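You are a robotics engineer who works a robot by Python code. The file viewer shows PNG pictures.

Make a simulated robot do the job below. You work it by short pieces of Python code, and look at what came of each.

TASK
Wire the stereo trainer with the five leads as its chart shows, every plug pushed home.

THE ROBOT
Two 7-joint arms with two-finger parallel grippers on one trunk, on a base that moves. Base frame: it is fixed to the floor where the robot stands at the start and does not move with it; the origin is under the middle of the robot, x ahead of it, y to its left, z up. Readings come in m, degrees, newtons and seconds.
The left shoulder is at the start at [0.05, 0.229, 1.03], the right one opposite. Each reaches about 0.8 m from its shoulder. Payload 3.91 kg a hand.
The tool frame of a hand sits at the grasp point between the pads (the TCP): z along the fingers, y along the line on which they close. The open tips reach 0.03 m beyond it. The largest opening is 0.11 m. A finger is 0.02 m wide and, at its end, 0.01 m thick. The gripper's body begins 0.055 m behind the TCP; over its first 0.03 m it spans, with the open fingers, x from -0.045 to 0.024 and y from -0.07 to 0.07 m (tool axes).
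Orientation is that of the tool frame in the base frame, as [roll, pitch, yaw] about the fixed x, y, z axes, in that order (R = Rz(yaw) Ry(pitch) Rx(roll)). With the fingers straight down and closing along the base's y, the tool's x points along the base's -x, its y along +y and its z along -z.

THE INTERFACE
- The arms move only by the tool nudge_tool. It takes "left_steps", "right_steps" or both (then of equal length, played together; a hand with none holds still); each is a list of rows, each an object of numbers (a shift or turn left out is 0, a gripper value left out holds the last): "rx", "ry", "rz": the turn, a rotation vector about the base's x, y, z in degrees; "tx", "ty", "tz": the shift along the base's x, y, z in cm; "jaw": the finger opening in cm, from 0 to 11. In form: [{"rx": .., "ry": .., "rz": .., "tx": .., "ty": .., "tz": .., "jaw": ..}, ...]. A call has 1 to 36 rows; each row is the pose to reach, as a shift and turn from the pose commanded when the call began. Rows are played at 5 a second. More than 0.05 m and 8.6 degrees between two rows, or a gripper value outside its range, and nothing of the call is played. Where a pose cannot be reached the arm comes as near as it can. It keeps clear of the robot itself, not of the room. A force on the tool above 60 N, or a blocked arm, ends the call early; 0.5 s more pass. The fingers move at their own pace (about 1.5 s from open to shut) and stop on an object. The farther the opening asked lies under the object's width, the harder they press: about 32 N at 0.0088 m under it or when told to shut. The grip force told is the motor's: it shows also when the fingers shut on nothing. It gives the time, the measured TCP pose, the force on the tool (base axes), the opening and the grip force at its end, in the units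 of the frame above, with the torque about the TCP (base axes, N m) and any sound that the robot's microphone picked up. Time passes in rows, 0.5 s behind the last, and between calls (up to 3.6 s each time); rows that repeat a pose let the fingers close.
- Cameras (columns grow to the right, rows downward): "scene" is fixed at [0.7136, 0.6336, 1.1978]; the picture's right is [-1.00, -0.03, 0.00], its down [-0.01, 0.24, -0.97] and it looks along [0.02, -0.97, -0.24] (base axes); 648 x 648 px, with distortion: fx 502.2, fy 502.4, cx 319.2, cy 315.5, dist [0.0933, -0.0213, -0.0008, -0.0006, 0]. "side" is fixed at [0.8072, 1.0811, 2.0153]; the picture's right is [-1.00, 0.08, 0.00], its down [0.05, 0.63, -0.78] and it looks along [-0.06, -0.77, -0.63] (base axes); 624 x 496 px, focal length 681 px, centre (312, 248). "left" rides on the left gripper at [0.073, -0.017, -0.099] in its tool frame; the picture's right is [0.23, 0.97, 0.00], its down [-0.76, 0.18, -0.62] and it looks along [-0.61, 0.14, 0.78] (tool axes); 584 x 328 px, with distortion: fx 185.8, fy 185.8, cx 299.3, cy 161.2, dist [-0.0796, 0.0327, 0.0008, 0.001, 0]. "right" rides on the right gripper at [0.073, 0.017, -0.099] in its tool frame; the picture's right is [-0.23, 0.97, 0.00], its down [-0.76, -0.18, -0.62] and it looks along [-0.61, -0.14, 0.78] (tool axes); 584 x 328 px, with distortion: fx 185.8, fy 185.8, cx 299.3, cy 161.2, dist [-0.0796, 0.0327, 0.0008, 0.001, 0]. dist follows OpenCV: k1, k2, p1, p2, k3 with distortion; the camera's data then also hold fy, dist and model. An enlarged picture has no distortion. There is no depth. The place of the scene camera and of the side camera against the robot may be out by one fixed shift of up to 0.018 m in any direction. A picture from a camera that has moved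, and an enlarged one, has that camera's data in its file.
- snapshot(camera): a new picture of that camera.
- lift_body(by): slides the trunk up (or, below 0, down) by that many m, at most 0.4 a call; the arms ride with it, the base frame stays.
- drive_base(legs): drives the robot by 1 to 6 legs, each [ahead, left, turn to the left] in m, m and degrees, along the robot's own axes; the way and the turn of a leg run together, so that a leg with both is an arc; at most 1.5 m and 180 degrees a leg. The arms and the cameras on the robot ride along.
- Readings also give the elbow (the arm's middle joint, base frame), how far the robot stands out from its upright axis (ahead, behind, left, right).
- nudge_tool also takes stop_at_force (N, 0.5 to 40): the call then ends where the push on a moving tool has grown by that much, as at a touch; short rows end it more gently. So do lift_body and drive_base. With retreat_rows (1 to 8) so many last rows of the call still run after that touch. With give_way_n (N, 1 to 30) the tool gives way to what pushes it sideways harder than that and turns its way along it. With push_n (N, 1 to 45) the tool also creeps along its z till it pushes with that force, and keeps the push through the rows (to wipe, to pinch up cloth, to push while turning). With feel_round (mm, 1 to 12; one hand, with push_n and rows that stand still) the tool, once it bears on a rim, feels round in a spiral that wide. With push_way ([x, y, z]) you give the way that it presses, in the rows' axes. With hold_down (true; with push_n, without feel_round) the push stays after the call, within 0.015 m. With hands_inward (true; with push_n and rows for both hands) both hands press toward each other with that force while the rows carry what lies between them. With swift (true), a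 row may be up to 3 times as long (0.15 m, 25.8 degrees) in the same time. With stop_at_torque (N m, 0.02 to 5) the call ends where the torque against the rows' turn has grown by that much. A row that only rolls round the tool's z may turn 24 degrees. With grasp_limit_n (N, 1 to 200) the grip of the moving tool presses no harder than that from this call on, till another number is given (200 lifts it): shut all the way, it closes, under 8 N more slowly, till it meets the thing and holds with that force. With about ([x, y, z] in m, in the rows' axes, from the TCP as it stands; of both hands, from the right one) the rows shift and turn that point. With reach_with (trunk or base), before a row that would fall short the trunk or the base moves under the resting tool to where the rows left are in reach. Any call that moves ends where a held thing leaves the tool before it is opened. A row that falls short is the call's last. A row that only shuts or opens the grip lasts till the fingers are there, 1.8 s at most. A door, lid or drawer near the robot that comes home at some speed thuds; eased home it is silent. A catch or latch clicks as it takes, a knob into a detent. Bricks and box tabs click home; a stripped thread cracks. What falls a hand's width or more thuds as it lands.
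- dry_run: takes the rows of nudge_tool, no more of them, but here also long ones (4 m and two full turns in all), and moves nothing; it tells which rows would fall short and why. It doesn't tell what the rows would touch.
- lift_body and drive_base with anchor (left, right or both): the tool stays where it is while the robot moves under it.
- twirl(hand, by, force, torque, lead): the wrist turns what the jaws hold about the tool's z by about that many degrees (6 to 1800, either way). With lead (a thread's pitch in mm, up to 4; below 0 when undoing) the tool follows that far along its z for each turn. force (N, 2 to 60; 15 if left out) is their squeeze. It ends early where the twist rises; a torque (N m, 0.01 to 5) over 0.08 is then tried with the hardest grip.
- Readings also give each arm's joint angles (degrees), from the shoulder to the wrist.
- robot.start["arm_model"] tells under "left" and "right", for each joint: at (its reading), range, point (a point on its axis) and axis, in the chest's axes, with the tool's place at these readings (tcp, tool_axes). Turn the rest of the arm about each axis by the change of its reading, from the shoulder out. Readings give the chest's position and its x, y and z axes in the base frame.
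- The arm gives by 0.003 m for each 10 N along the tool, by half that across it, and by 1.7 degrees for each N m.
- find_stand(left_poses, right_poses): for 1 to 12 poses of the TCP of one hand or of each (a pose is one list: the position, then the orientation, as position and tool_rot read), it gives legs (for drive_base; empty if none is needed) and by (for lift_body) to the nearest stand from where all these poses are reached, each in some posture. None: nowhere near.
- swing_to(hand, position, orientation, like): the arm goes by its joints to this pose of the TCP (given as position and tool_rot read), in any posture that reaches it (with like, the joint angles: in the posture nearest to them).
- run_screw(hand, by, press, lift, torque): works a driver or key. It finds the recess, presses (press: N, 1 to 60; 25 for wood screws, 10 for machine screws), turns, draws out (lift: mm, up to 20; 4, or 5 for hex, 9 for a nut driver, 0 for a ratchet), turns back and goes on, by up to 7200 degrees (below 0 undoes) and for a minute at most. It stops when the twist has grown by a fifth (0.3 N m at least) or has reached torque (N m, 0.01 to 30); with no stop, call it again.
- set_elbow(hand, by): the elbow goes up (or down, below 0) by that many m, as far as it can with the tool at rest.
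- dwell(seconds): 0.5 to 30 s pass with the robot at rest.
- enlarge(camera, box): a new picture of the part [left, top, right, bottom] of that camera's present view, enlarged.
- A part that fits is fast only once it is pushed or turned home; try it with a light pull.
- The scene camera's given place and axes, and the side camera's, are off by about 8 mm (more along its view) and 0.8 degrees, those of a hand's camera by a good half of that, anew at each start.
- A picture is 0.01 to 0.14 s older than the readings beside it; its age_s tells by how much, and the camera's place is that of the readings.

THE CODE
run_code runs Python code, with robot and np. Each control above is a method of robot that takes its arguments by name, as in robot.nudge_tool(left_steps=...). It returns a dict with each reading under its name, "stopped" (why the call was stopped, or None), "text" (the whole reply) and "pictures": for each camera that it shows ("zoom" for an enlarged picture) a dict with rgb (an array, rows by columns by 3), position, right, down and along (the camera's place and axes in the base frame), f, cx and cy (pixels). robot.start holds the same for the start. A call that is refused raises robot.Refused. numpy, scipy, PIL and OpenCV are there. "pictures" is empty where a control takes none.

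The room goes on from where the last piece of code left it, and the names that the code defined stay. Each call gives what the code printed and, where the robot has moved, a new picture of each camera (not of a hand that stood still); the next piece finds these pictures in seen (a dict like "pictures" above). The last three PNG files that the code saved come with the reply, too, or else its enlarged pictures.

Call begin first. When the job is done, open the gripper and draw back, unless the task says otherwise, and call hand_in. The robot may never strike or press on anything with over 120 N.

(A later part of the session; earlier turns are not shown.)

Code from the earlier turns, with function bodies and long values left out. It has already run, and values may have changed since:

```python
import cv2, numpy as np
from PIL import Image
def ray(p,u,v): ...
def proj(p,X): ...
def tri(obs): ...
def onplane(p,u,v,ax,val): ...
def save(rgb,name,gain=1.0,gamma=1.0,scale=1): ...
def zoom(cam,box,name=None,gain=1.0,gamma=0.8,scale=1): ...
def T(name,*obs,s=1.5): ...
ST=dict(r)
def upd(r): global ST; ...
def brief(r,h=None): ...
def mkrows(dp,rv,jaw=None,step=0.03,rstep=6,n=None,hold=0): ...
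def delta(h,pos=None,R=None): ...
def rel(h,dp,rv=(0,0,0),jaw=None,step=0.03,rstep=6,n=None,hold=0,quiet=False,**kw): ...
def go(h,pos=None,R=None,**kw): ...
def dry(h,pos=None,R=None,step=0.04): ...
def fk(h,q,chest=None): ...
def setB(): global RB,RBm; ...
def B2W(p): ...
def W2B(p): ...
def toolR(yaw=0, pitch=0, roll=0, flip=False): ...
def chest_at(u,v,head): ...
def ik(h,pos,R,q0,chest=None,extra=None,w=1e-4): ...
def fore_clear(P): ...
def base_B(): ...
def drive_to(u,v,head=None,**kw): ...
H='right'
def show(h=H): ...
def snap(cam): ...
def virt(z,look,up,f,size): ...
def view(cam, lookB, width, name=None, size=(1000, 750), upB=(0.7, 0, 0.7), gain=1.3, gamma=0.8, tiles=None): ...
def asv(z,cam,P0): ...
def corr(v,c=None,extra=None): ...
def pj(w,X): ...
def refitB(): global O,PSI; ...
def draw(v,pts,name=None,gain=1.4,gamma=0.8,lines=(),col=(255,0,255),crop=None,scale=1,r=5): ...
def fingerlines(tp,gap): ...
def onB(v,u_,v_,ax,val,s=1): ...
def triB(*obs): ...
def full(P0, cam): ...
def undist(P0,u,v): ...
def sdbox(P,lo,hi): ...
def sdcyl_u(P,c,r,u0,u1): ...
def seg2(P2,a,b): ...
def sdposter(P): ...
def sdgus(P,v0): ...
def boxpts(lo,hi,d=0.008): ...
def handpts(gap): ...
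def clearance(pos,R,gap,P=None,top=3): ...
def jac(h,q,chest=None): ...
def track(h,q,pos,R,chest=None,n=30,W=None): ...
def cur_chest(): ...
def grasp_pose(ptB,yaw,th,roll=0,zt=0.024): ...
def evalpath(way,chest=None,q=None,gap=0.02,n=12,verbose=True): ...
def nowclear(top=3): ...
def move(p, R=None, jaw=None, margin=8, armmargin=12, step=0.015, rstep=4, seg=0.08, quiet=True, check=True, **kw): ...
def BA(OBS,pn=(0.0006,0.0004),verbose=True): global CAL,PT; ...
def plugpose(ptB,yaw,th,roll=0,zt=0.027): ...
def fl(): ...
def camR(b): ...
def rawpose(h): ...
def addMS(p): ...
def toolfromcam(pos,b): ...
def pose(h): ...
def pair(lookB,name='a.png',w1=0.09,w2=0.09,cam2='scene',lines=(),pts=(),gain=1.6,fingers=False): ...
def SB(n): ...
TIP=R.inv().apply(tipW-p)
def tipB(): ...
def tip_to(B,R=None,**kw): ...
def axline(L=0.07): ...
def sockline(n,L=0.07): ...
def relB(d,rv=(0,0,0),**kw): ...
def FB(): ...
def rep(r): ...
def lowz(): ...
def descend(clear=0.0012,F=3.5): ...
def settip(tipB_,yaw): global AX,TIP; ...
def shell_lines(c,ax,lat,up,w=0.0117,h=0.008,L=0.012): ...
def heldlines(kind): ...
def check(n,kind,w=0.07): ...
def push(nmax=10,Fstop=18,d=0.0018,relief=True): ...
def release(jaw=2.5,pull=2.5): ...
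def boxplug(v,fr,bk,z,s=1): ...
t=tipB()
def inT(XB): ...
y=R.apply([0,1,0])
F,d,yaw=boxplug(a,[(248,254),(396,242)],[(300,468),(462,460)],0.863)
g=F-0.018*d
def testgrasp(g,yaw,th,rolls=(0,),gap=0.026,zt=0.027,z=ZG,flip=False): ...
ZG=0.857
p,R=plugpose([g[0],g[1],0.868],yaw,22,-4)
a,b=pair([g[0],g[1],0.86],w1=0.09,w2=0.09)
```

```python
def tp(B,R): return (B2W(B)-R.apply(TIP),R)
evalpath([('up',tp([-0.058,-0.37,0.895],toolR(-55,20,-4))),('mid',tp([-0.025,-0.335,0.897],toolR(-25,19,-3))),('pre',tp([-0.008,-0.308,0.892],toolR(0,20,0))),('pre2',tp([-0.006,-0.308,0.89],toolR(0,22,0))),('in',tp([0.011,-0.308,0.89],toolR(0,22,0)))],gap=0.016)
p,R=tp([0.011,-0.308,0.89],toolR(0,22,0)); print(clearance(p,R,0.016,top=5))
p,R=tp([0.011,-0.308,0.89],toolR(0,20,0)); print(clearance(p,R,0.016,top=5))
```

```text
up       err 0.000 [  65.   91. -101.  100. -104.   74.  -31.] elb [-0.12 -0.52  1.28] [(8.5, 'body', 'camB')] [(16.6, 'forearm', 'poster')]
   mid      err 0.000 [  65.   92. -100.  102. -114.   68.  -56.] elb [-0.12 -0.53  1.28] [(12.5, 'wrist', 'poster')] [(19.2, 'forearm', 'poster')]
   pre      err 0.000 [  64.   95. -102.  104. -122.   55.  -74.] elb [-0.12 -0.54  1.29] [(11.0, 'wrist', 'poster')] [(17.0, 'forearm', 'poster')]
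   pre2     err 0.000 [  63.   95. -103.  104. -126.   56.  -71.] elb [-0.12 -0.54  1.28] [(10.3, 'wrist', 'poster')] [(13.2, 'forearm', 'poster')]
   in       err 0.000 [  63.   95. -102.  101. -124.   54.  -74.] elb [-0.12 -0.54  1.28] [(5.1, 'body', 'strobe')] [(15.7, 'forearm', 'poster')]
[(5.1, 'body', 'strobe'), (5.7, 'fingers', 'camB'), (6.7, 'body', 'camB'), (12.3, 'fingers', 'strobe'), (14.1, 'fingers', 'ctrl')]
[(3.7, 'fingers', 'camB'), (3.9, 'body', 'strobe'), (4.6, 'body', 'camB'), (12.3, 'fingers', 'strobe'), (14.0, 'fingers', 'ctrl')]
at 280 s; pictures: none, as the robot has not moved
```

```python
kw=dict(margin=6,armmargin=9,step=0.006,rstep=3,stop_at_force=4)
tip_to([-0.06,-0.37,0.895],toolR(-55,20,-4),**kw)
tip_to([-0.025,-0.335,0.897],toolR(-25,19,-3),**kw)
tip_to([-0.009,-0.308,0.892],toolR(0,20,0),**kw)
tip_to(SB('CAMB')+[-0.007,0,0],toolR(0,22,0),**kw)
a,b,c=check('CAMB','g')
```

```text
at [-0.0806 -0.3364  0.9242] err mm [-1.1  2.2 -0.5] deg [-0.1 -0.2 -0.3] q [64.6, 90.8, -100.1, 100.4, -104.8, 74.4, -29.8] F [0.3, 0.4, 0.0] gap 0.0161 [(13.4, 'body', 'camB'), (15.0, 'wrist', 'poster')]
at [-0.0558 -0.3177  0.9284] err mm [1.5 0.4 1. ] deg [-0.2 -0.2  0. ] q [63.1, 92.6, -98.3, 102.0, -113.9, 67.9, -55.5] F [0.9, 0.3, -0.4] gap 0.016 [(13.4, 'wrist', 'poster'), (18.2, 'body', 'camB')]
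at [-0.048  -0.3098  0.9211] err mm [-2.  -1.8 -0.7] deg [0.1 0.1 0.2] q [59.8, 95.7, -99.0, 104.9, -122.9, 54.8, -73.0] F [0.3, -0.9, 0.2] gap 0.016 [(11.1, 'wrist', 'poster'), (15.1, 'forearm', 'poster')]
at [-0.0447 -0.3082  0.917 ] err mm [ 0.3 -0.3 -1.3] deg [0.3 0.1 0.2] q [59.2, 94.8, -99.3, 104.6, -126.1, 54.9, -70.3] F [-0.8, 0.2, 0.3] gap 0.016 [(10.3, 'wrist', 'poster'), (12.4, 'forearm', 'poster')]
tip-socket mm [-6.7 -0.1 -1.4]
at 288 s; pictures: scene, right, side, a.png, b.png
```

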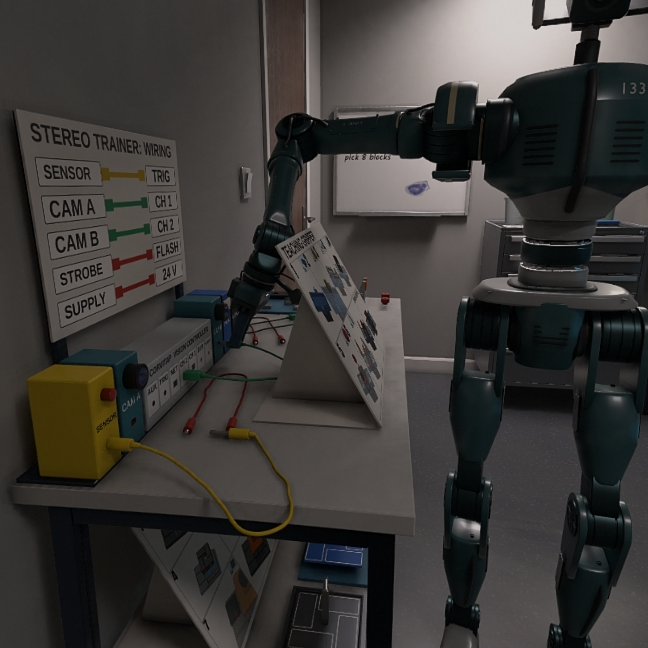

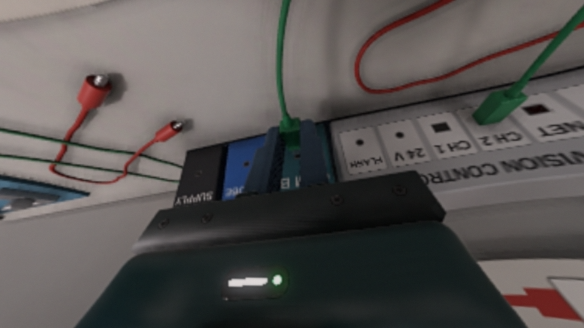

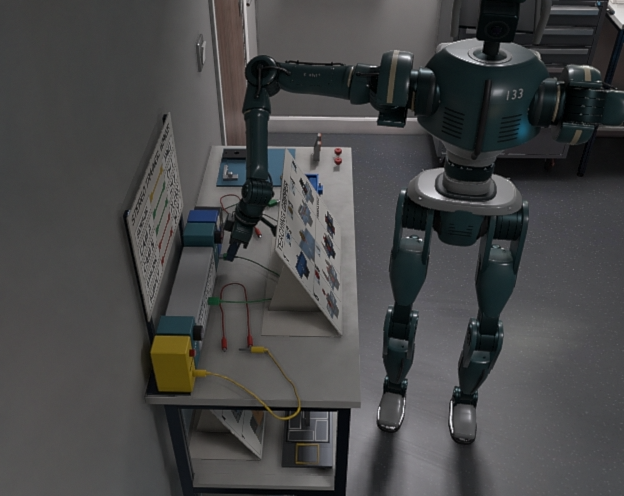

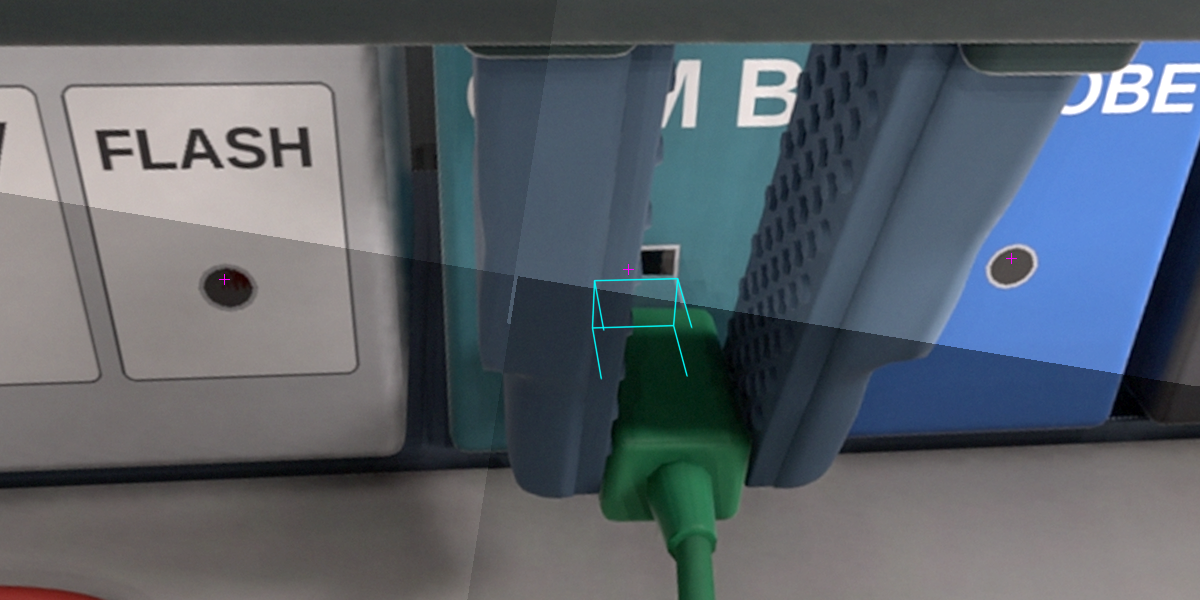

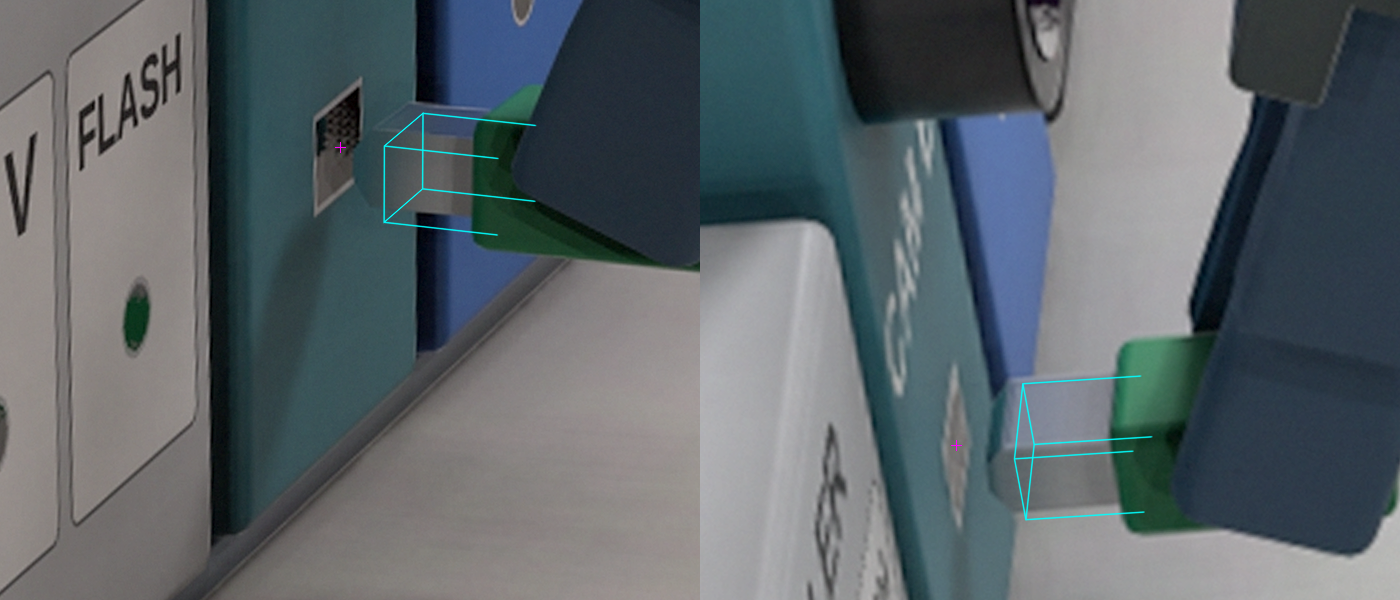

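```python
TH=22
r=relB([0.010,-0.0002,0],n=12,stop_at_force=5,quiet=True); rep(r)
if tipB()[0]>-0.001: print(push(12,d=0.002))
print(nowclear())
b=view('scene',SB('CAMB')+[-0.018,0,0.03],0.12,size=(800,800),upB=(0,0,1)); draw(b,[],'a.png',gain=1.7)
```

```text
t 290.8 stopped: stopped in row 12 (right hand): the force on the tool changed by as much as was asked; the commanded pose now lies on the row's line, as far along as the tool got
  right [0.9126, -0.302, 0.9179] [179.7, 21.9, 173.9] F [-0.3, -0.9, -0.2] gap 0.016 gf 32.1 q [59.1, 94.8, -99.0, 103.3, -125.1, 54.3, -71.8] elb [0.8041, -0.5253, 1.2849]
  # right joints allow a turn about the tool's z of: [240.0, -100.0]
  # stops so far: 1
  # stopped in row 12 (right hand): the force on the tool changed by as much as was asked; the commanded pose now lies on the row's line, as far along as the tool got
tip [ 0.0004 -0.3083  0.8899] F [-0.2 -0.9 -0.2] gap 0.016 ["stopped in row 12 (right hand): the force on the tool changed by as much as was asked; the commanded pose now lies on the row's line, as far along as the tool got"]
tip [ 0.0008 -0.3077  0.8889] F [-4.3  0.8 -0.8] gap 0.016 []
tip [ 0.0032 -0.308   0.8879] F [-4.9  0.5  0.5] gap 0.016 []
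tip [ 0.004  -0.3078  0.8894] F [-6.9  0.5  0.2] gap 0.016 []
tip [ 0.0049 -0.307   0.889 ] F [-8.4 -0.5  1.1] gap 0.016 []
tip [ 0.0062 -0.3072  0.8898] F [-9.5 -0.9  2.6] gap 0.016 []
tip [ 0.006  -0.3079  0.8895] F [-12.   -0.3   0.9] gap 0.016 []
tip [ 0.0094 -0.3079  0.8896] F [-10.2  -0.4   1.8] gap 0.016 ['heard: snap']
tip [ 0.0106 -0.3074  0.8893] F [-13.1   0.4   2.8] gap 0.016 []
tip [ 0.0105 -0.3067  0.8892] F [-14.5  -2.8   1.4] gap 0.016 []
tip [ 0.0107 -0.308   0.889 ] F [-19.8  -2.4   0.7] gap 0.016 []
True
[(3.5, 'body', 'strobe'), (4.8, 'body', 'camB'), (5.2, 'fingers', 'camB')]
at 300 s; pictures: scene, right, side, a.png
```

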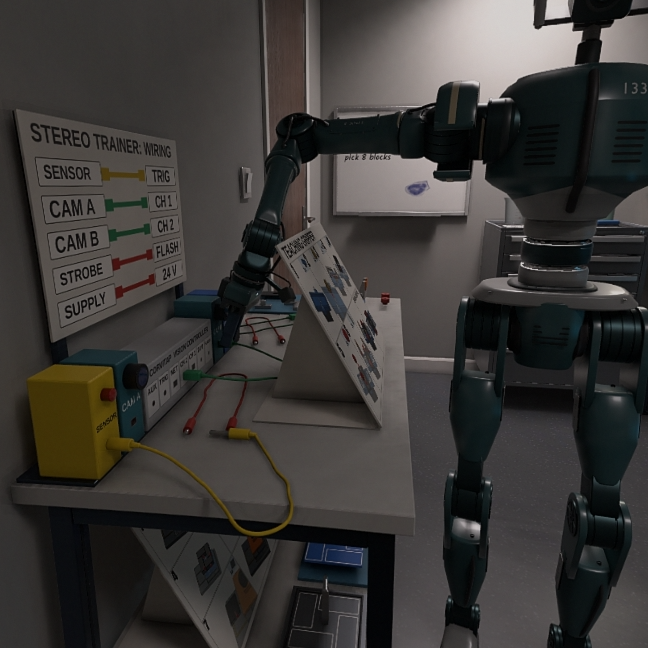

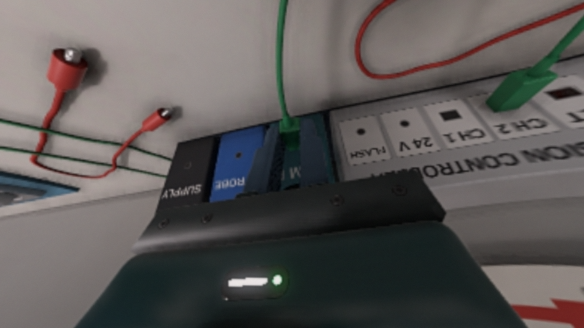

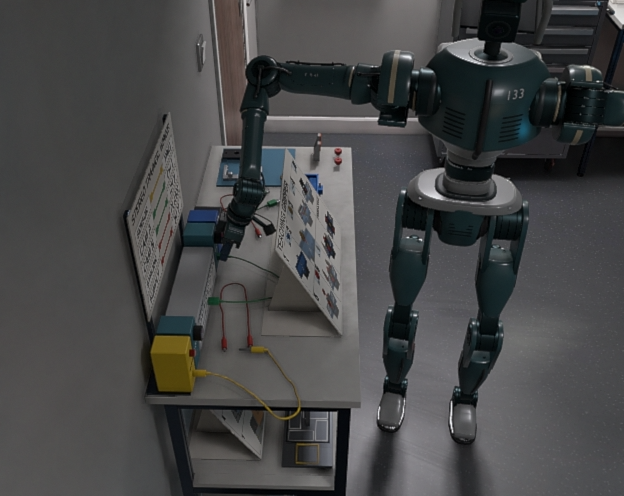

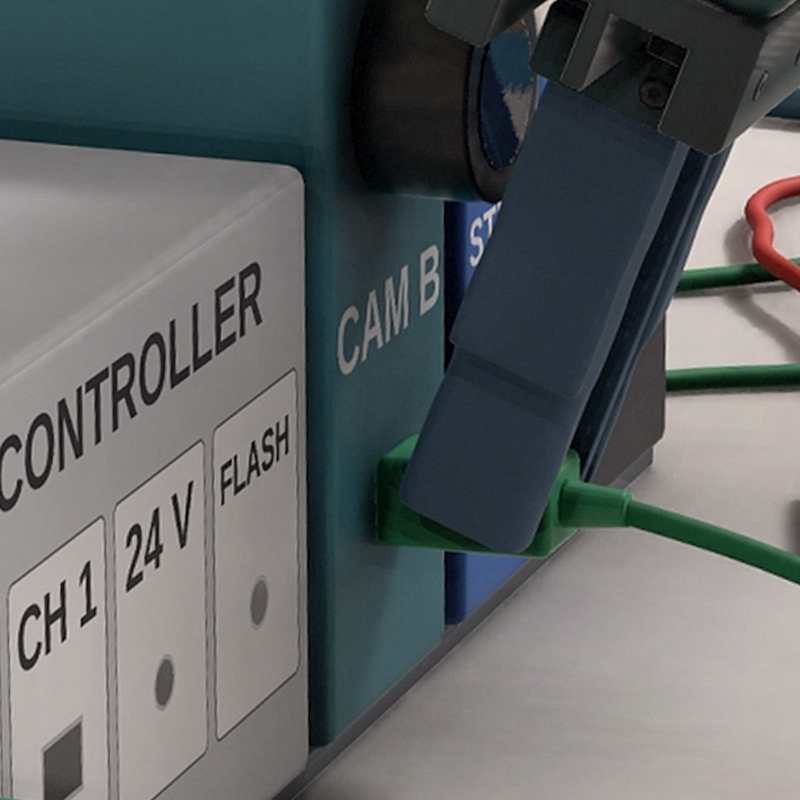

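```python
release(jaw=2.6)
p,R=pose(H)
move(p+RBm@[-0.012,0,0.018],R,margin=2,armmargin=9,step=0.004,stop_at_force=5)
move(*plugpose([-0.05,-0.308,0.925],0,8),margin=5,step=0.006,rstep=3)
move(*plugpose([-0.06,-0.29,0.95],-60,3),margin=5)
a=view('right',[-0.07,-0.3,0.86],0.3,'a.png',size=(1000,700),gain=1.4)
b=view('side',[-0.09,-0.02,0.86],0.26,'b.png',size=(900,900),upB=(0,-1,0.5),gain=1.5)
```

```text
tip [ 0.0099 -0.3074  0.8881] F [-10.8  -1.3  -0.2] gap 0.016 []
tip [ 0.0105 -0.3077  0.8894] F [-3.8  1.3  0.4] gap 0.016 []
tip [ 0.0097 -0.307   0.8891] F [ 1.2  3.5 -1.2] gap 0.016 []
tip [ 0.0099 -0.3082  0.8896] F [2.1 2.5 1.3] gap 0.0159 []
tip [ 0.0103 -0.3079  0.8895] F [4.8 1.3 0.6] gap 0.0159 []
moved under pull mm -0.5
tip [ 0.0102 -0.3073  0.8895] F [3.1 0.8 0.3] gap 0.0159 []
tip [ 0.0084 -0.3087  0.8883] F [-0.7 -0.4  0.6] gap 0.0256 []
at [-0.0411 -0.3074  0.9349] err mm [ 0.3  1.4 -0. ] deg [-0.  -0.   0.1] q [59.1, 96.7, -96.3, 105.7, -123.8, 57.1, -73.2] F [-0.7, 0.7, -0.1] gap 0.0256 [(9.7, 'wrist', 'poster'), (13.3, 'fingers', 'camB')]
at [-0.0542 -0.3097  0.9522] err mm [-0.4 -1.7  0.5] deg [-0.3 -0.  -0.1] q [61.0, 99.2, -92.9, 102.3, -101.8, 57.9, -90.9] F [-0.3, 0.5, -0.4] gap 0.0256 [(24.7, 'fingers', 'camB'), (29.0, 'camera', 'poster')]
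at [-0.0601 -0.2874  0.9787] err mm [0.7 1.4 1.7] deg [0.1 0.  0. ] q [61.8, 96.5, -86.6, 97.8, -92.2, 67.6, -37.3] F [-0.1, -0.3, 0.4] gap 0.0256 [(17.6, 'fingers', 'camB'), (35.0, 'fingers', 'ctrl')]
at 314 s; pictures: scene, right, side, a.png, b.png
```

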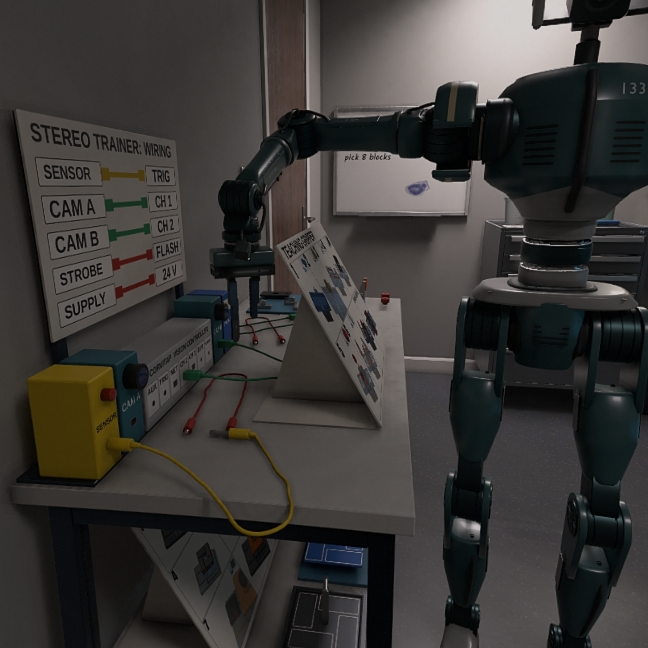

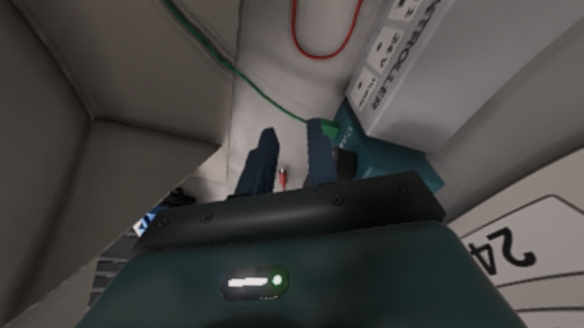

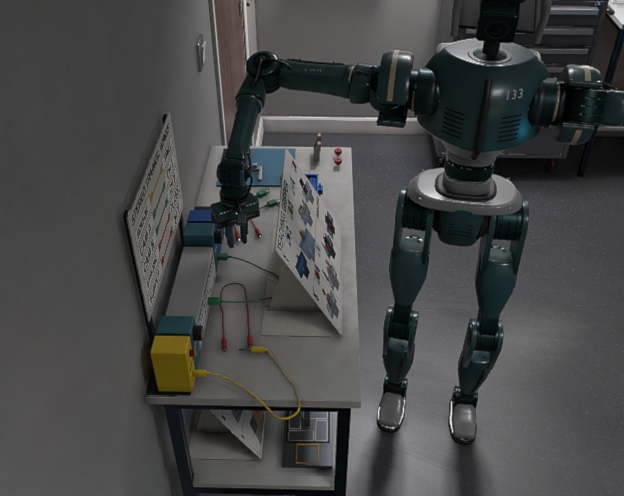

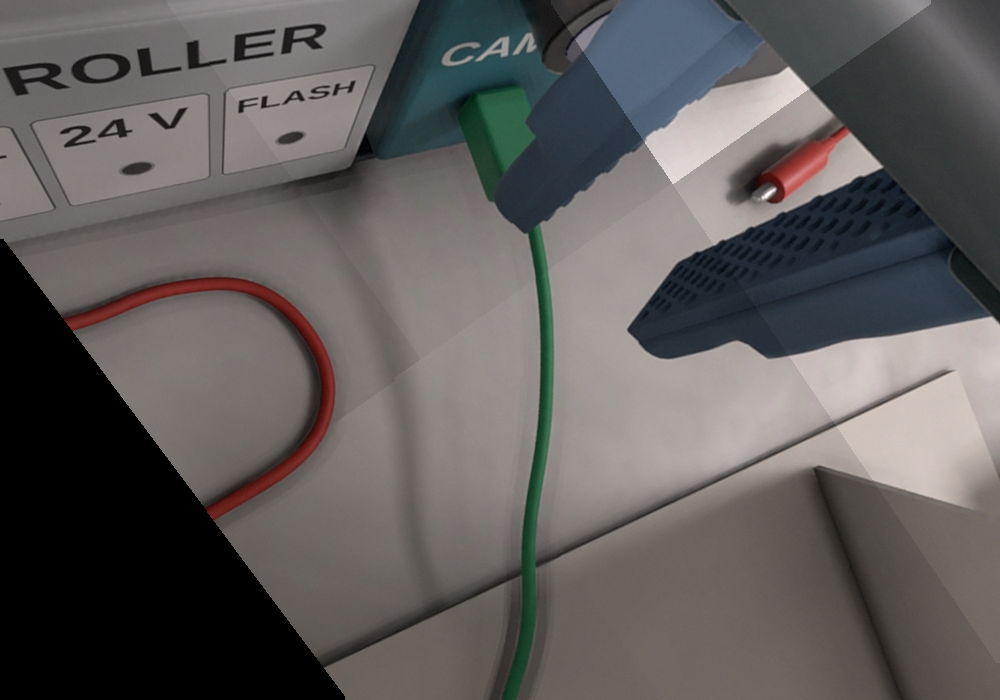

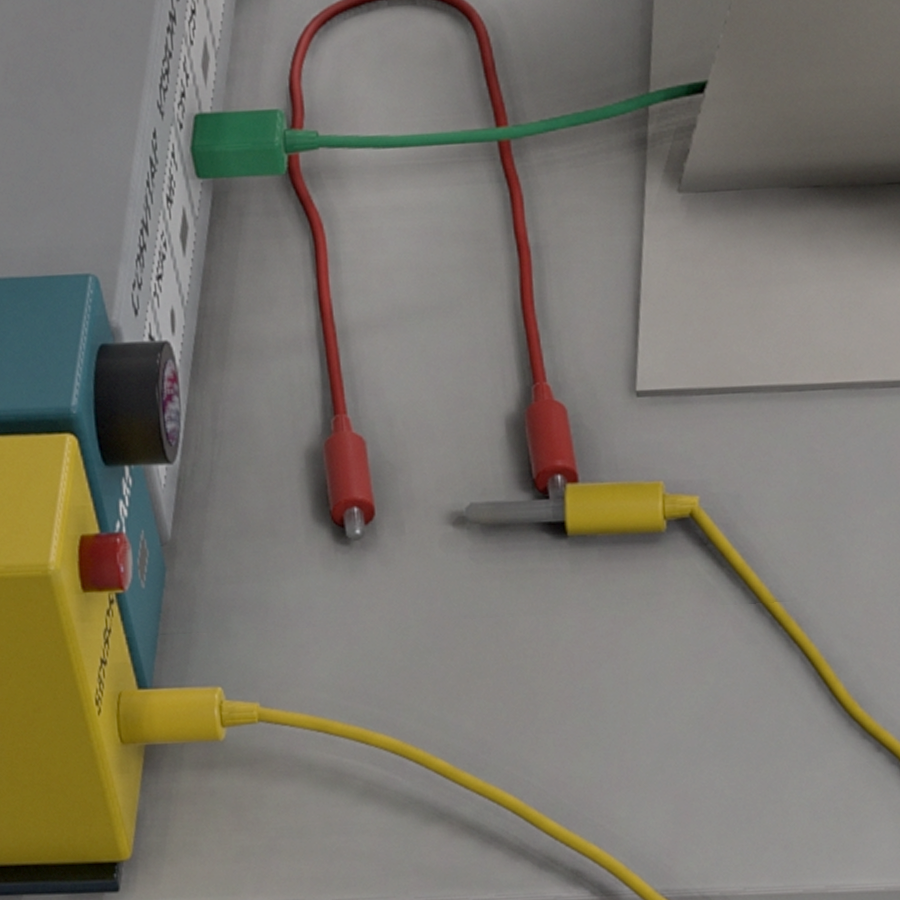

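```python
move(*plugpose([-0.07,-0.26,1.13],-90,0),step=0.02)
r=drive_to(-0.662,-0.36); show()
move(*plugpose([-0.075,-0.09,1.06],-90,0),step=0.02,jaw=6)
move(*plugpose([-0.075,-0.075,0.96],-90,-5),step=0.02)
a=view('right',[-0.085,-0.04,0.857],0.16,'a.png',size=(1000,900),upB=(1,0,0),gain=1.4)
```

```text
at [-0.0721 -0.2604  1.1591] err mm [-2.1 -0.4  2.1] deg [ 0.4 -0.1 -0. ] q [73.5, 97.6, -63.3, 99.9, -86.1, 99.5, -6.4] F [-1.1, 0.6, -0.9] gap 0.0256 [(76.2, 'fingers', 'poster'), (98.1, 'body', 'chart')]
base [-0.662 -0.364 80.137] stopped None
tcpB [-0.0715 -0.1311  1.1598] elbB [-0.128 -0.425  1.296] wristB [-0.074 -0.134  1.348] poster clear 0.170 chestB [-0.664 -0.364  1.28 ]
at [-0.0767 -0.0909  1.0883] err mm [-1.7 -0.9  1.3] deg [-0.1 -0.2 -0.1] q [67.3, 90.9, -68.3, 96.5, -90.0, 89.1, -3.9] F [-0.3, -0.6, 0.0] gap 0.06 [(44.2, 'body', 'poster'), (49.2, 'fingers', 'poster')]
at [-0.075  -0.0769  0.9854] err mm [-0.   0.5 -1.4] deg [-0.  -0.   0.1] q [57.1, 88.0, -75.5, 92.9, -91.7, 66.9, -4.9] F [0.7, -0.4, 0.4] gap 0.06 [(34.6, 'fingers', 'ctrl'), (47.2, 'body', 'poster')]
at 324 s; pictures: scene, right, left, side, a.png
```

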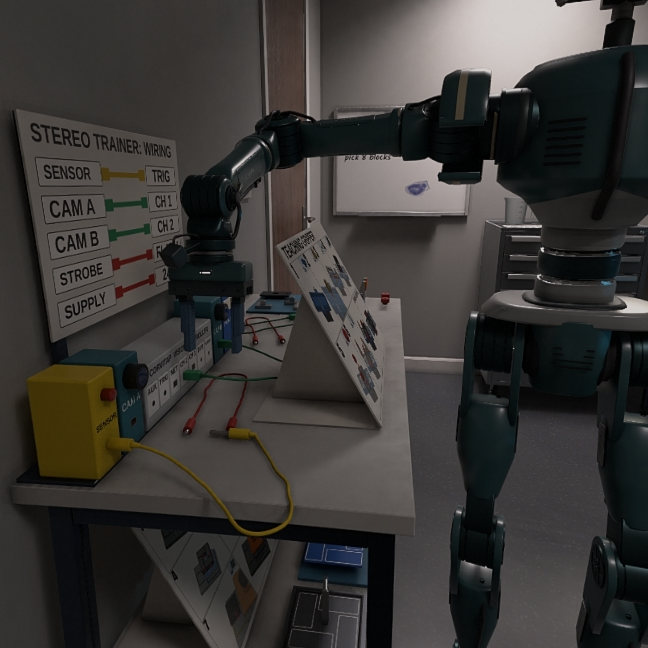

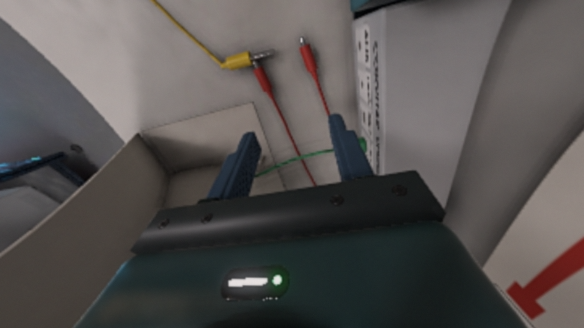

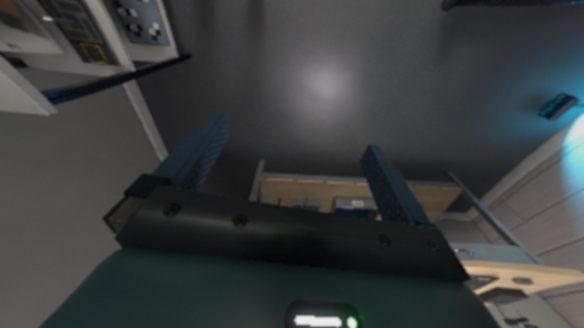

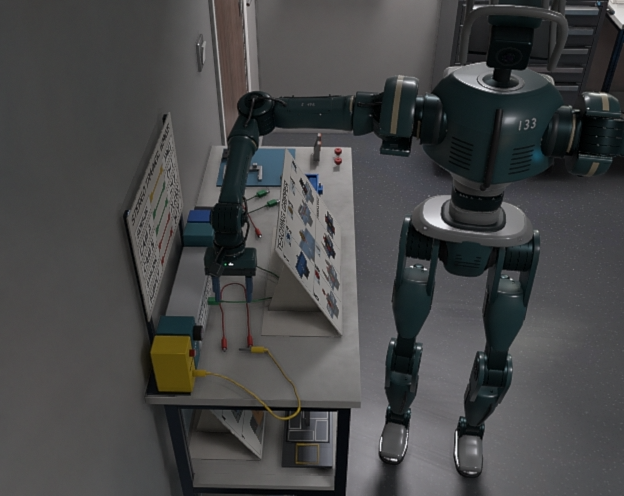

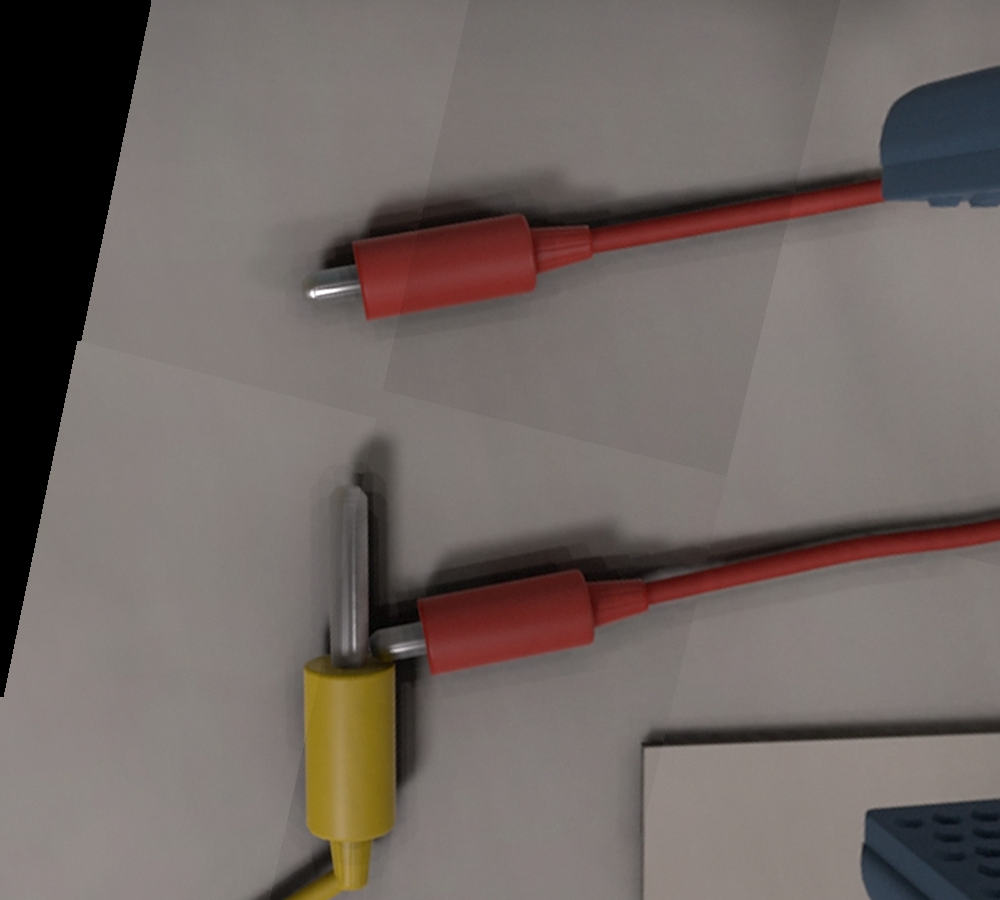

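```python
ZR=0.8562
def roundplug(v,tip,front,back,z,s=1):
    T_,F,Bk=[onB(v,*q,2,z,s) for q in(tip,front,back)]; d=(T_-Bk)/np.linalg.norm(T_-Bk); yaw=np.degrees(np.arctan2(d[1],d[0]))
    print('tip',T_,'front',F,'back',Bk,'pin %.4f body %.4f yaw %.1f'%(np.linalg.norm(T_-F),np.linalg.norm(F-Bk),yaw)); return T_,F,d,yaw
T1,F,d,yaw=roundplug(a,(305,292),(360,280),(530,253),ZR)
T1R,FR,dR,yawR=roundplug(a,(371,645),(424,636),(588,607),ZR)
g=F-0.0175*d; print(g)
for uc in(-0.062,-0.066): testgrasp([uc,g[1]],92,12,(0,-2),gap=0.048,z=ZR,flip=True)
for th in(10,12,15):
  for n in('STROBE','FLASH'):
    R=toolR(0,th,0,True); print(n,th,clearance(B2W(SB(n)+[-0.0185,0,0])-R.apply([0,0,0.027]),R,0.0125))
```

```text
tip [-0.0546 -0.0072  0.8562] front [-0.0527 -0.016   0.8562] back [-0.0484 -0.0435  0.8562] pin 0.0090 body 0.0279 yaw 99.6
tip [-0.1128 -0.017   0.8562] front [-0.1115 -0.0258  0.8562] back [-0.1074 -0.0534  0.8562] pin 0.0089 body 0.0279 yaw 98.4
[-0.0498 -0.0333  0.8562]
92 12 0 err 0.000 [ 49.  76. -80.  76. -89.  47. -14.] [(3.5, 'body', 'ctrl'), (22.0, 'fingers', 'ctrl'), (23.0, 'camera', 'camA')]
92 12 -2 err 0.000 [ 50.  76. -80.  78. -93.  47. -10.] [(6.3, 'body', 'ctrl'), (23.3, 'fingers', 'ctrl'), (26.8, 'camera', 'camA')]
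92 12 0 err 0.000 [ 49.  76. -80.  77. -90.  47. -13.] [(7.5, 'body', 'ctrl'), (25.5, 'camera', 'camA'), (26.0, 'fingers', 'ctrl')]
92 12 -2 err 0.000 [ 49.  76. -81.  79. -94.  47.  -9.] [(10.3, 'body', 'ctrl'), (27.3, 'fingers', 'ctrl'), (28.7, 'body', 'camA')]
STROBE 10 [(1.6, 'body', 'camB'), (6.3, 'fingers', 'strobe'), (7.2, 'body', 'strobe')]
FLASH 10 [(1.4, 'body', 'camB'), (8.1, 'fingers', 'ctrl'), (14.1, 'fingers', 'camB')]
STROBE 12 [(2.6, 'body', 'camB'), (6.2, 'fingers', 'strobe'), (10.2, 'body', 'strobe')]
FLASH 12 [(2.3, 'body', 'camB'), (8.0, 'fingers', 'ctrl'), (14.6, 'fingers', 'camB')]
STROBE 15 [(3.5, 'body', 'camB'), (6.2, 'fingers', 'strobe'), (14.7, 'body', 'strobe')]
FLASH 15 [(3.3, 'body', 'camB'), (8.0, 'fingers', 'ctrl'), (14.6, 'fingers', 'camB')]
at 324 s; pictures: none, as the robot has not moved
```

```python
def gp(g,yaw,th,roll=0,z=None,flip=False,zt=0.027):
    R=toolR(yaw,th,roll,flip); return B2W([g[0],g[1],g[2] if z is None else z])-R.apply([0,0,zt]),R
move(*gp([-0.065,-0.033],94,15,-1,0.90,True),jaw=5.0,margin=5)
move(*gp([-0.065,-0.033],94,15,-1,0.872,True),margin=5,step=0.006,stop_at_force=5)
a,b=pair([-0.065,-0.035,0.86],w1=0.12,w2=0.12)
```

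```text
at [-0.0636 -0.0391  0.9267] err mm [1.3 0.9 0.6] deg [-0.  0. -0.] q [51.4, 81.8, -77.9, 83.8, -89.9, 48.7, -13.4] F [-0.5, 0.3, 0.4] gap 0.0499 [(22.9, 'fingers', 'ctrl'), (23.1, 'body', 'ctrl')]
at [-0.0655 -0.0397  0.8974] err mm [-0.6  0.3 -0.7] deg [-0.1 -0.  -0. ] q [48.8, 79.2, -79.0, 81.0, -90.0, 44.9, -13.8] F [0.1, 0.3, 0.3] gap 0.0499 [(6.9, 'body', 'ctrl'), (24.8, 'fingers', 'ctrl')]
at 328 s; pictures: scene, right, side, a.png
```

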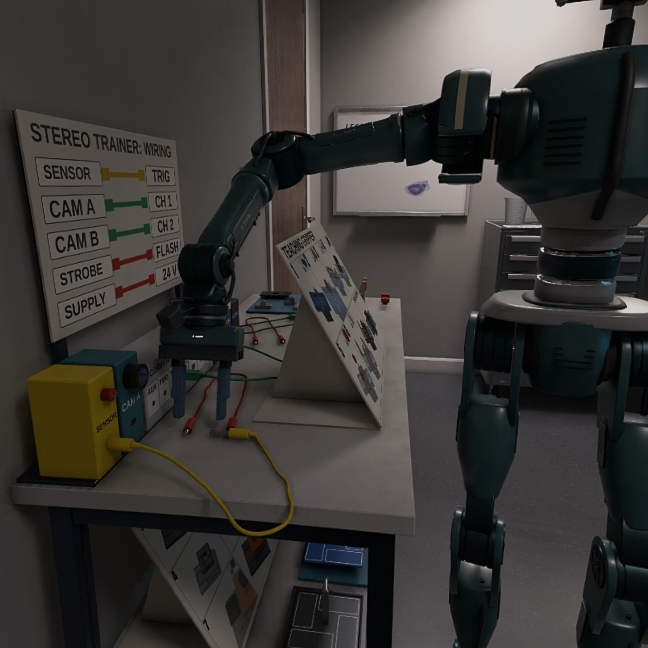

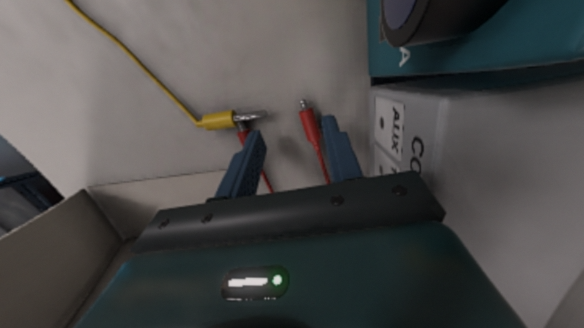

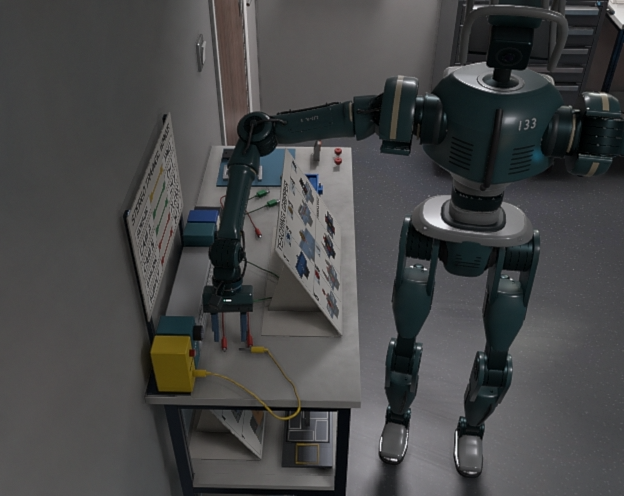

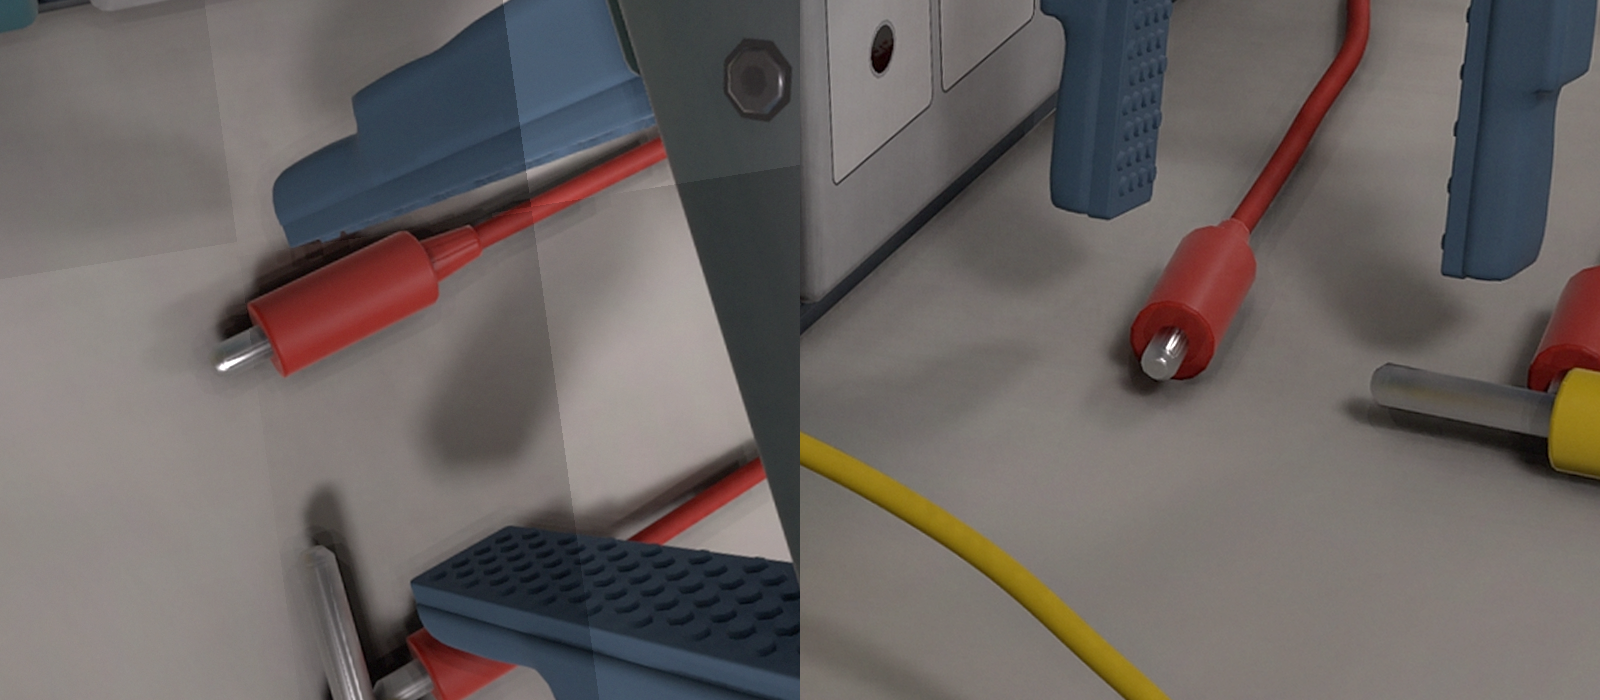

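```python
r=descend(0.0012)
rows=[{'jaw':float(j)} for j in np.linspace(4.6,1.8,10)]+[{'jaw':1.8}]*2
r=upd(robot.nudge_tool(right_steps=rows)); print(ST[H+'_finger_gap'],FB(),lowz())
if FB()[2]<1: r=rel(H,[0,0,-0.002],n=5,stop_at_force=2,quiet=True); print(lowz(),FB())
r=rel(H,[0,0,0],jaw=0,n=1,hold=3,quiet=True); print(ST[H+'_finger_gap'],ST[H+'_gripper_force'],FB())
a,b=pair([-0.065,-0.028,0.857],w1=0.07,w2=0.07)
```

```text
low 0.8525 F [ 0.1 -0.1 -0.7] tcp [-0.0651 -0.0405  0.8847] [(6.5, 'body', 'ctrl')]
0.0176 [ 0.2  0.6 -0.4] 0.8527675300868438
0.8515559513070661 [0.6 0.1 0.4]
0.0113 32.0 [-0.8  0.4  0.4]
at 334 s; pictures: scene, right, side, a.png
```

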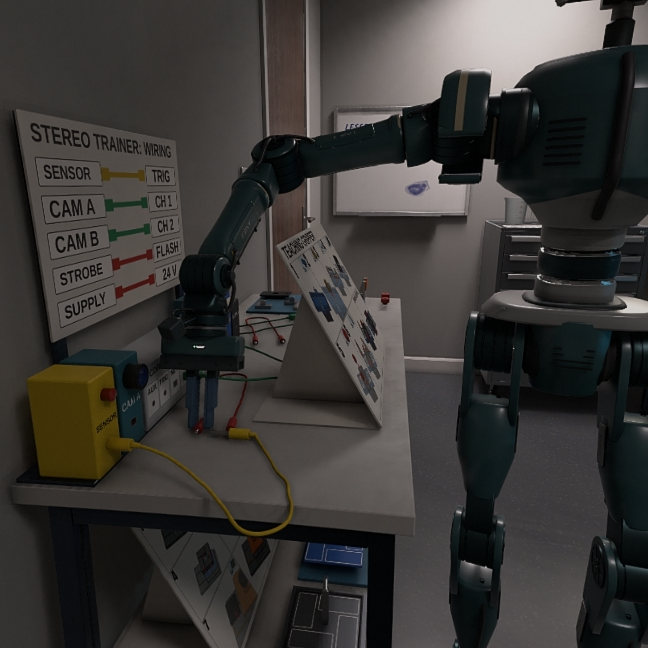

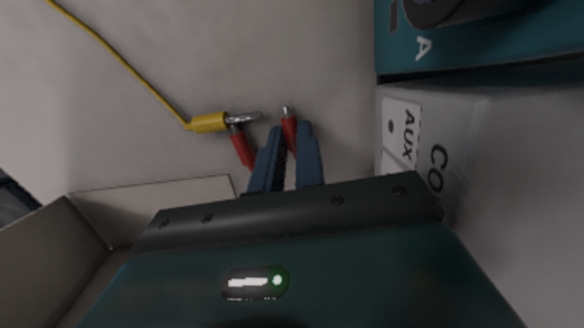

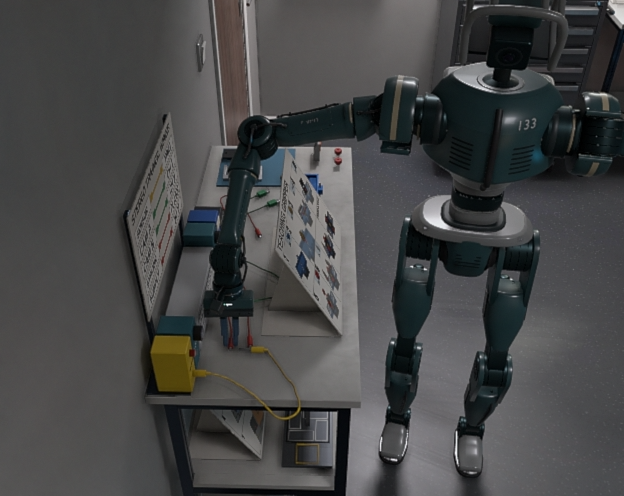

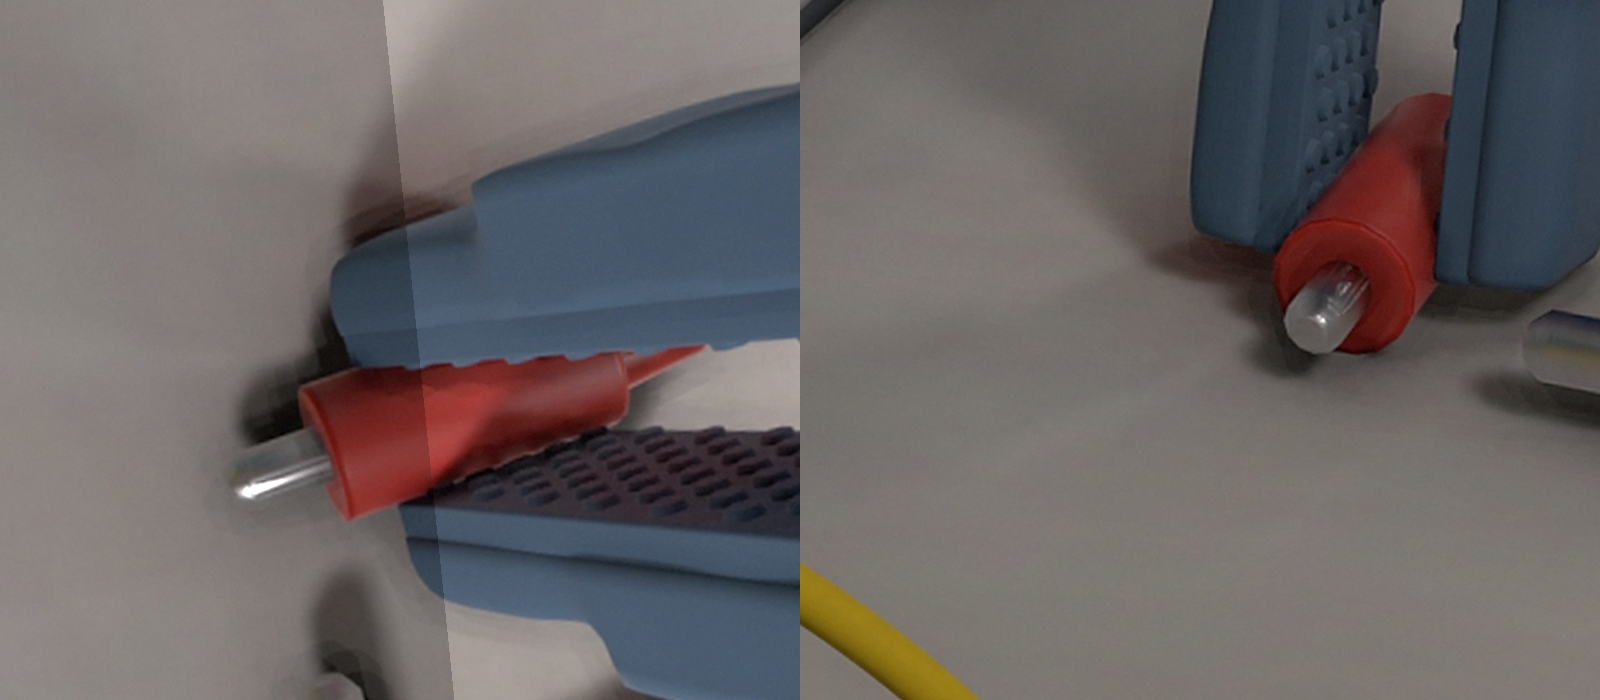

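```python
X,e=triB((a,236,482),(b,510,328)); print(X,e)
p,R=pose(H); ya=np.degrees(np.arctan2(*(R.apply([1,0,0])@RBm)[[1,0]])); print(ya)
settip(np.r_[X[:2],ZR],ya)
FL=True
tip_to([-0.075,0.0,0.90],toolR(94,15,0,True),margin=5,step=0.008)
tip_to([-0.08,0.07,1.0],toolR(90,15,0,True),step=0.008,stop_at_force=3)
b=view('side',[-0.09,-0.08,0.88],0.3,'b.png',size=(800,800),upB=(0,-1,0.5),gain=1.5)
```

```text
[-0.0676 -0.0109  0.8567] [0.1, 0.1]
94.22813669104832
TIP [0.0223 0.     0.034 ]
pitch in hand 165.14501848582245
at [-0.0732 -0.0298  0.9241] err mm [-0.3  0.5 -3. ] deg [ 0.3 -0.  -0. ] q [50.8, 80.3, -76.8, 83.6, -90.1, 49.0, -12.3] F [-0.6, 0.3, -0.6] gap 0.0113 [(23.3, 'body', 'ctrl'), (24.9, 'body', 'camA')]
at [-0.0799  0.0398  1.0256] err mm [ 0.1  0.2 -1.5] deg [0.3 0.  0.4] q [68.7, 74.5, -75.8, 80.5, -93.1, 67.5, -4.9] F [-0.3, 0.2, 0.3] gap 0.0113 [(51.4, 'fingers', 'camA'), (62.4, 'body', 'poster')]
at 342 s; pictures: scene, right, side, b.png
```

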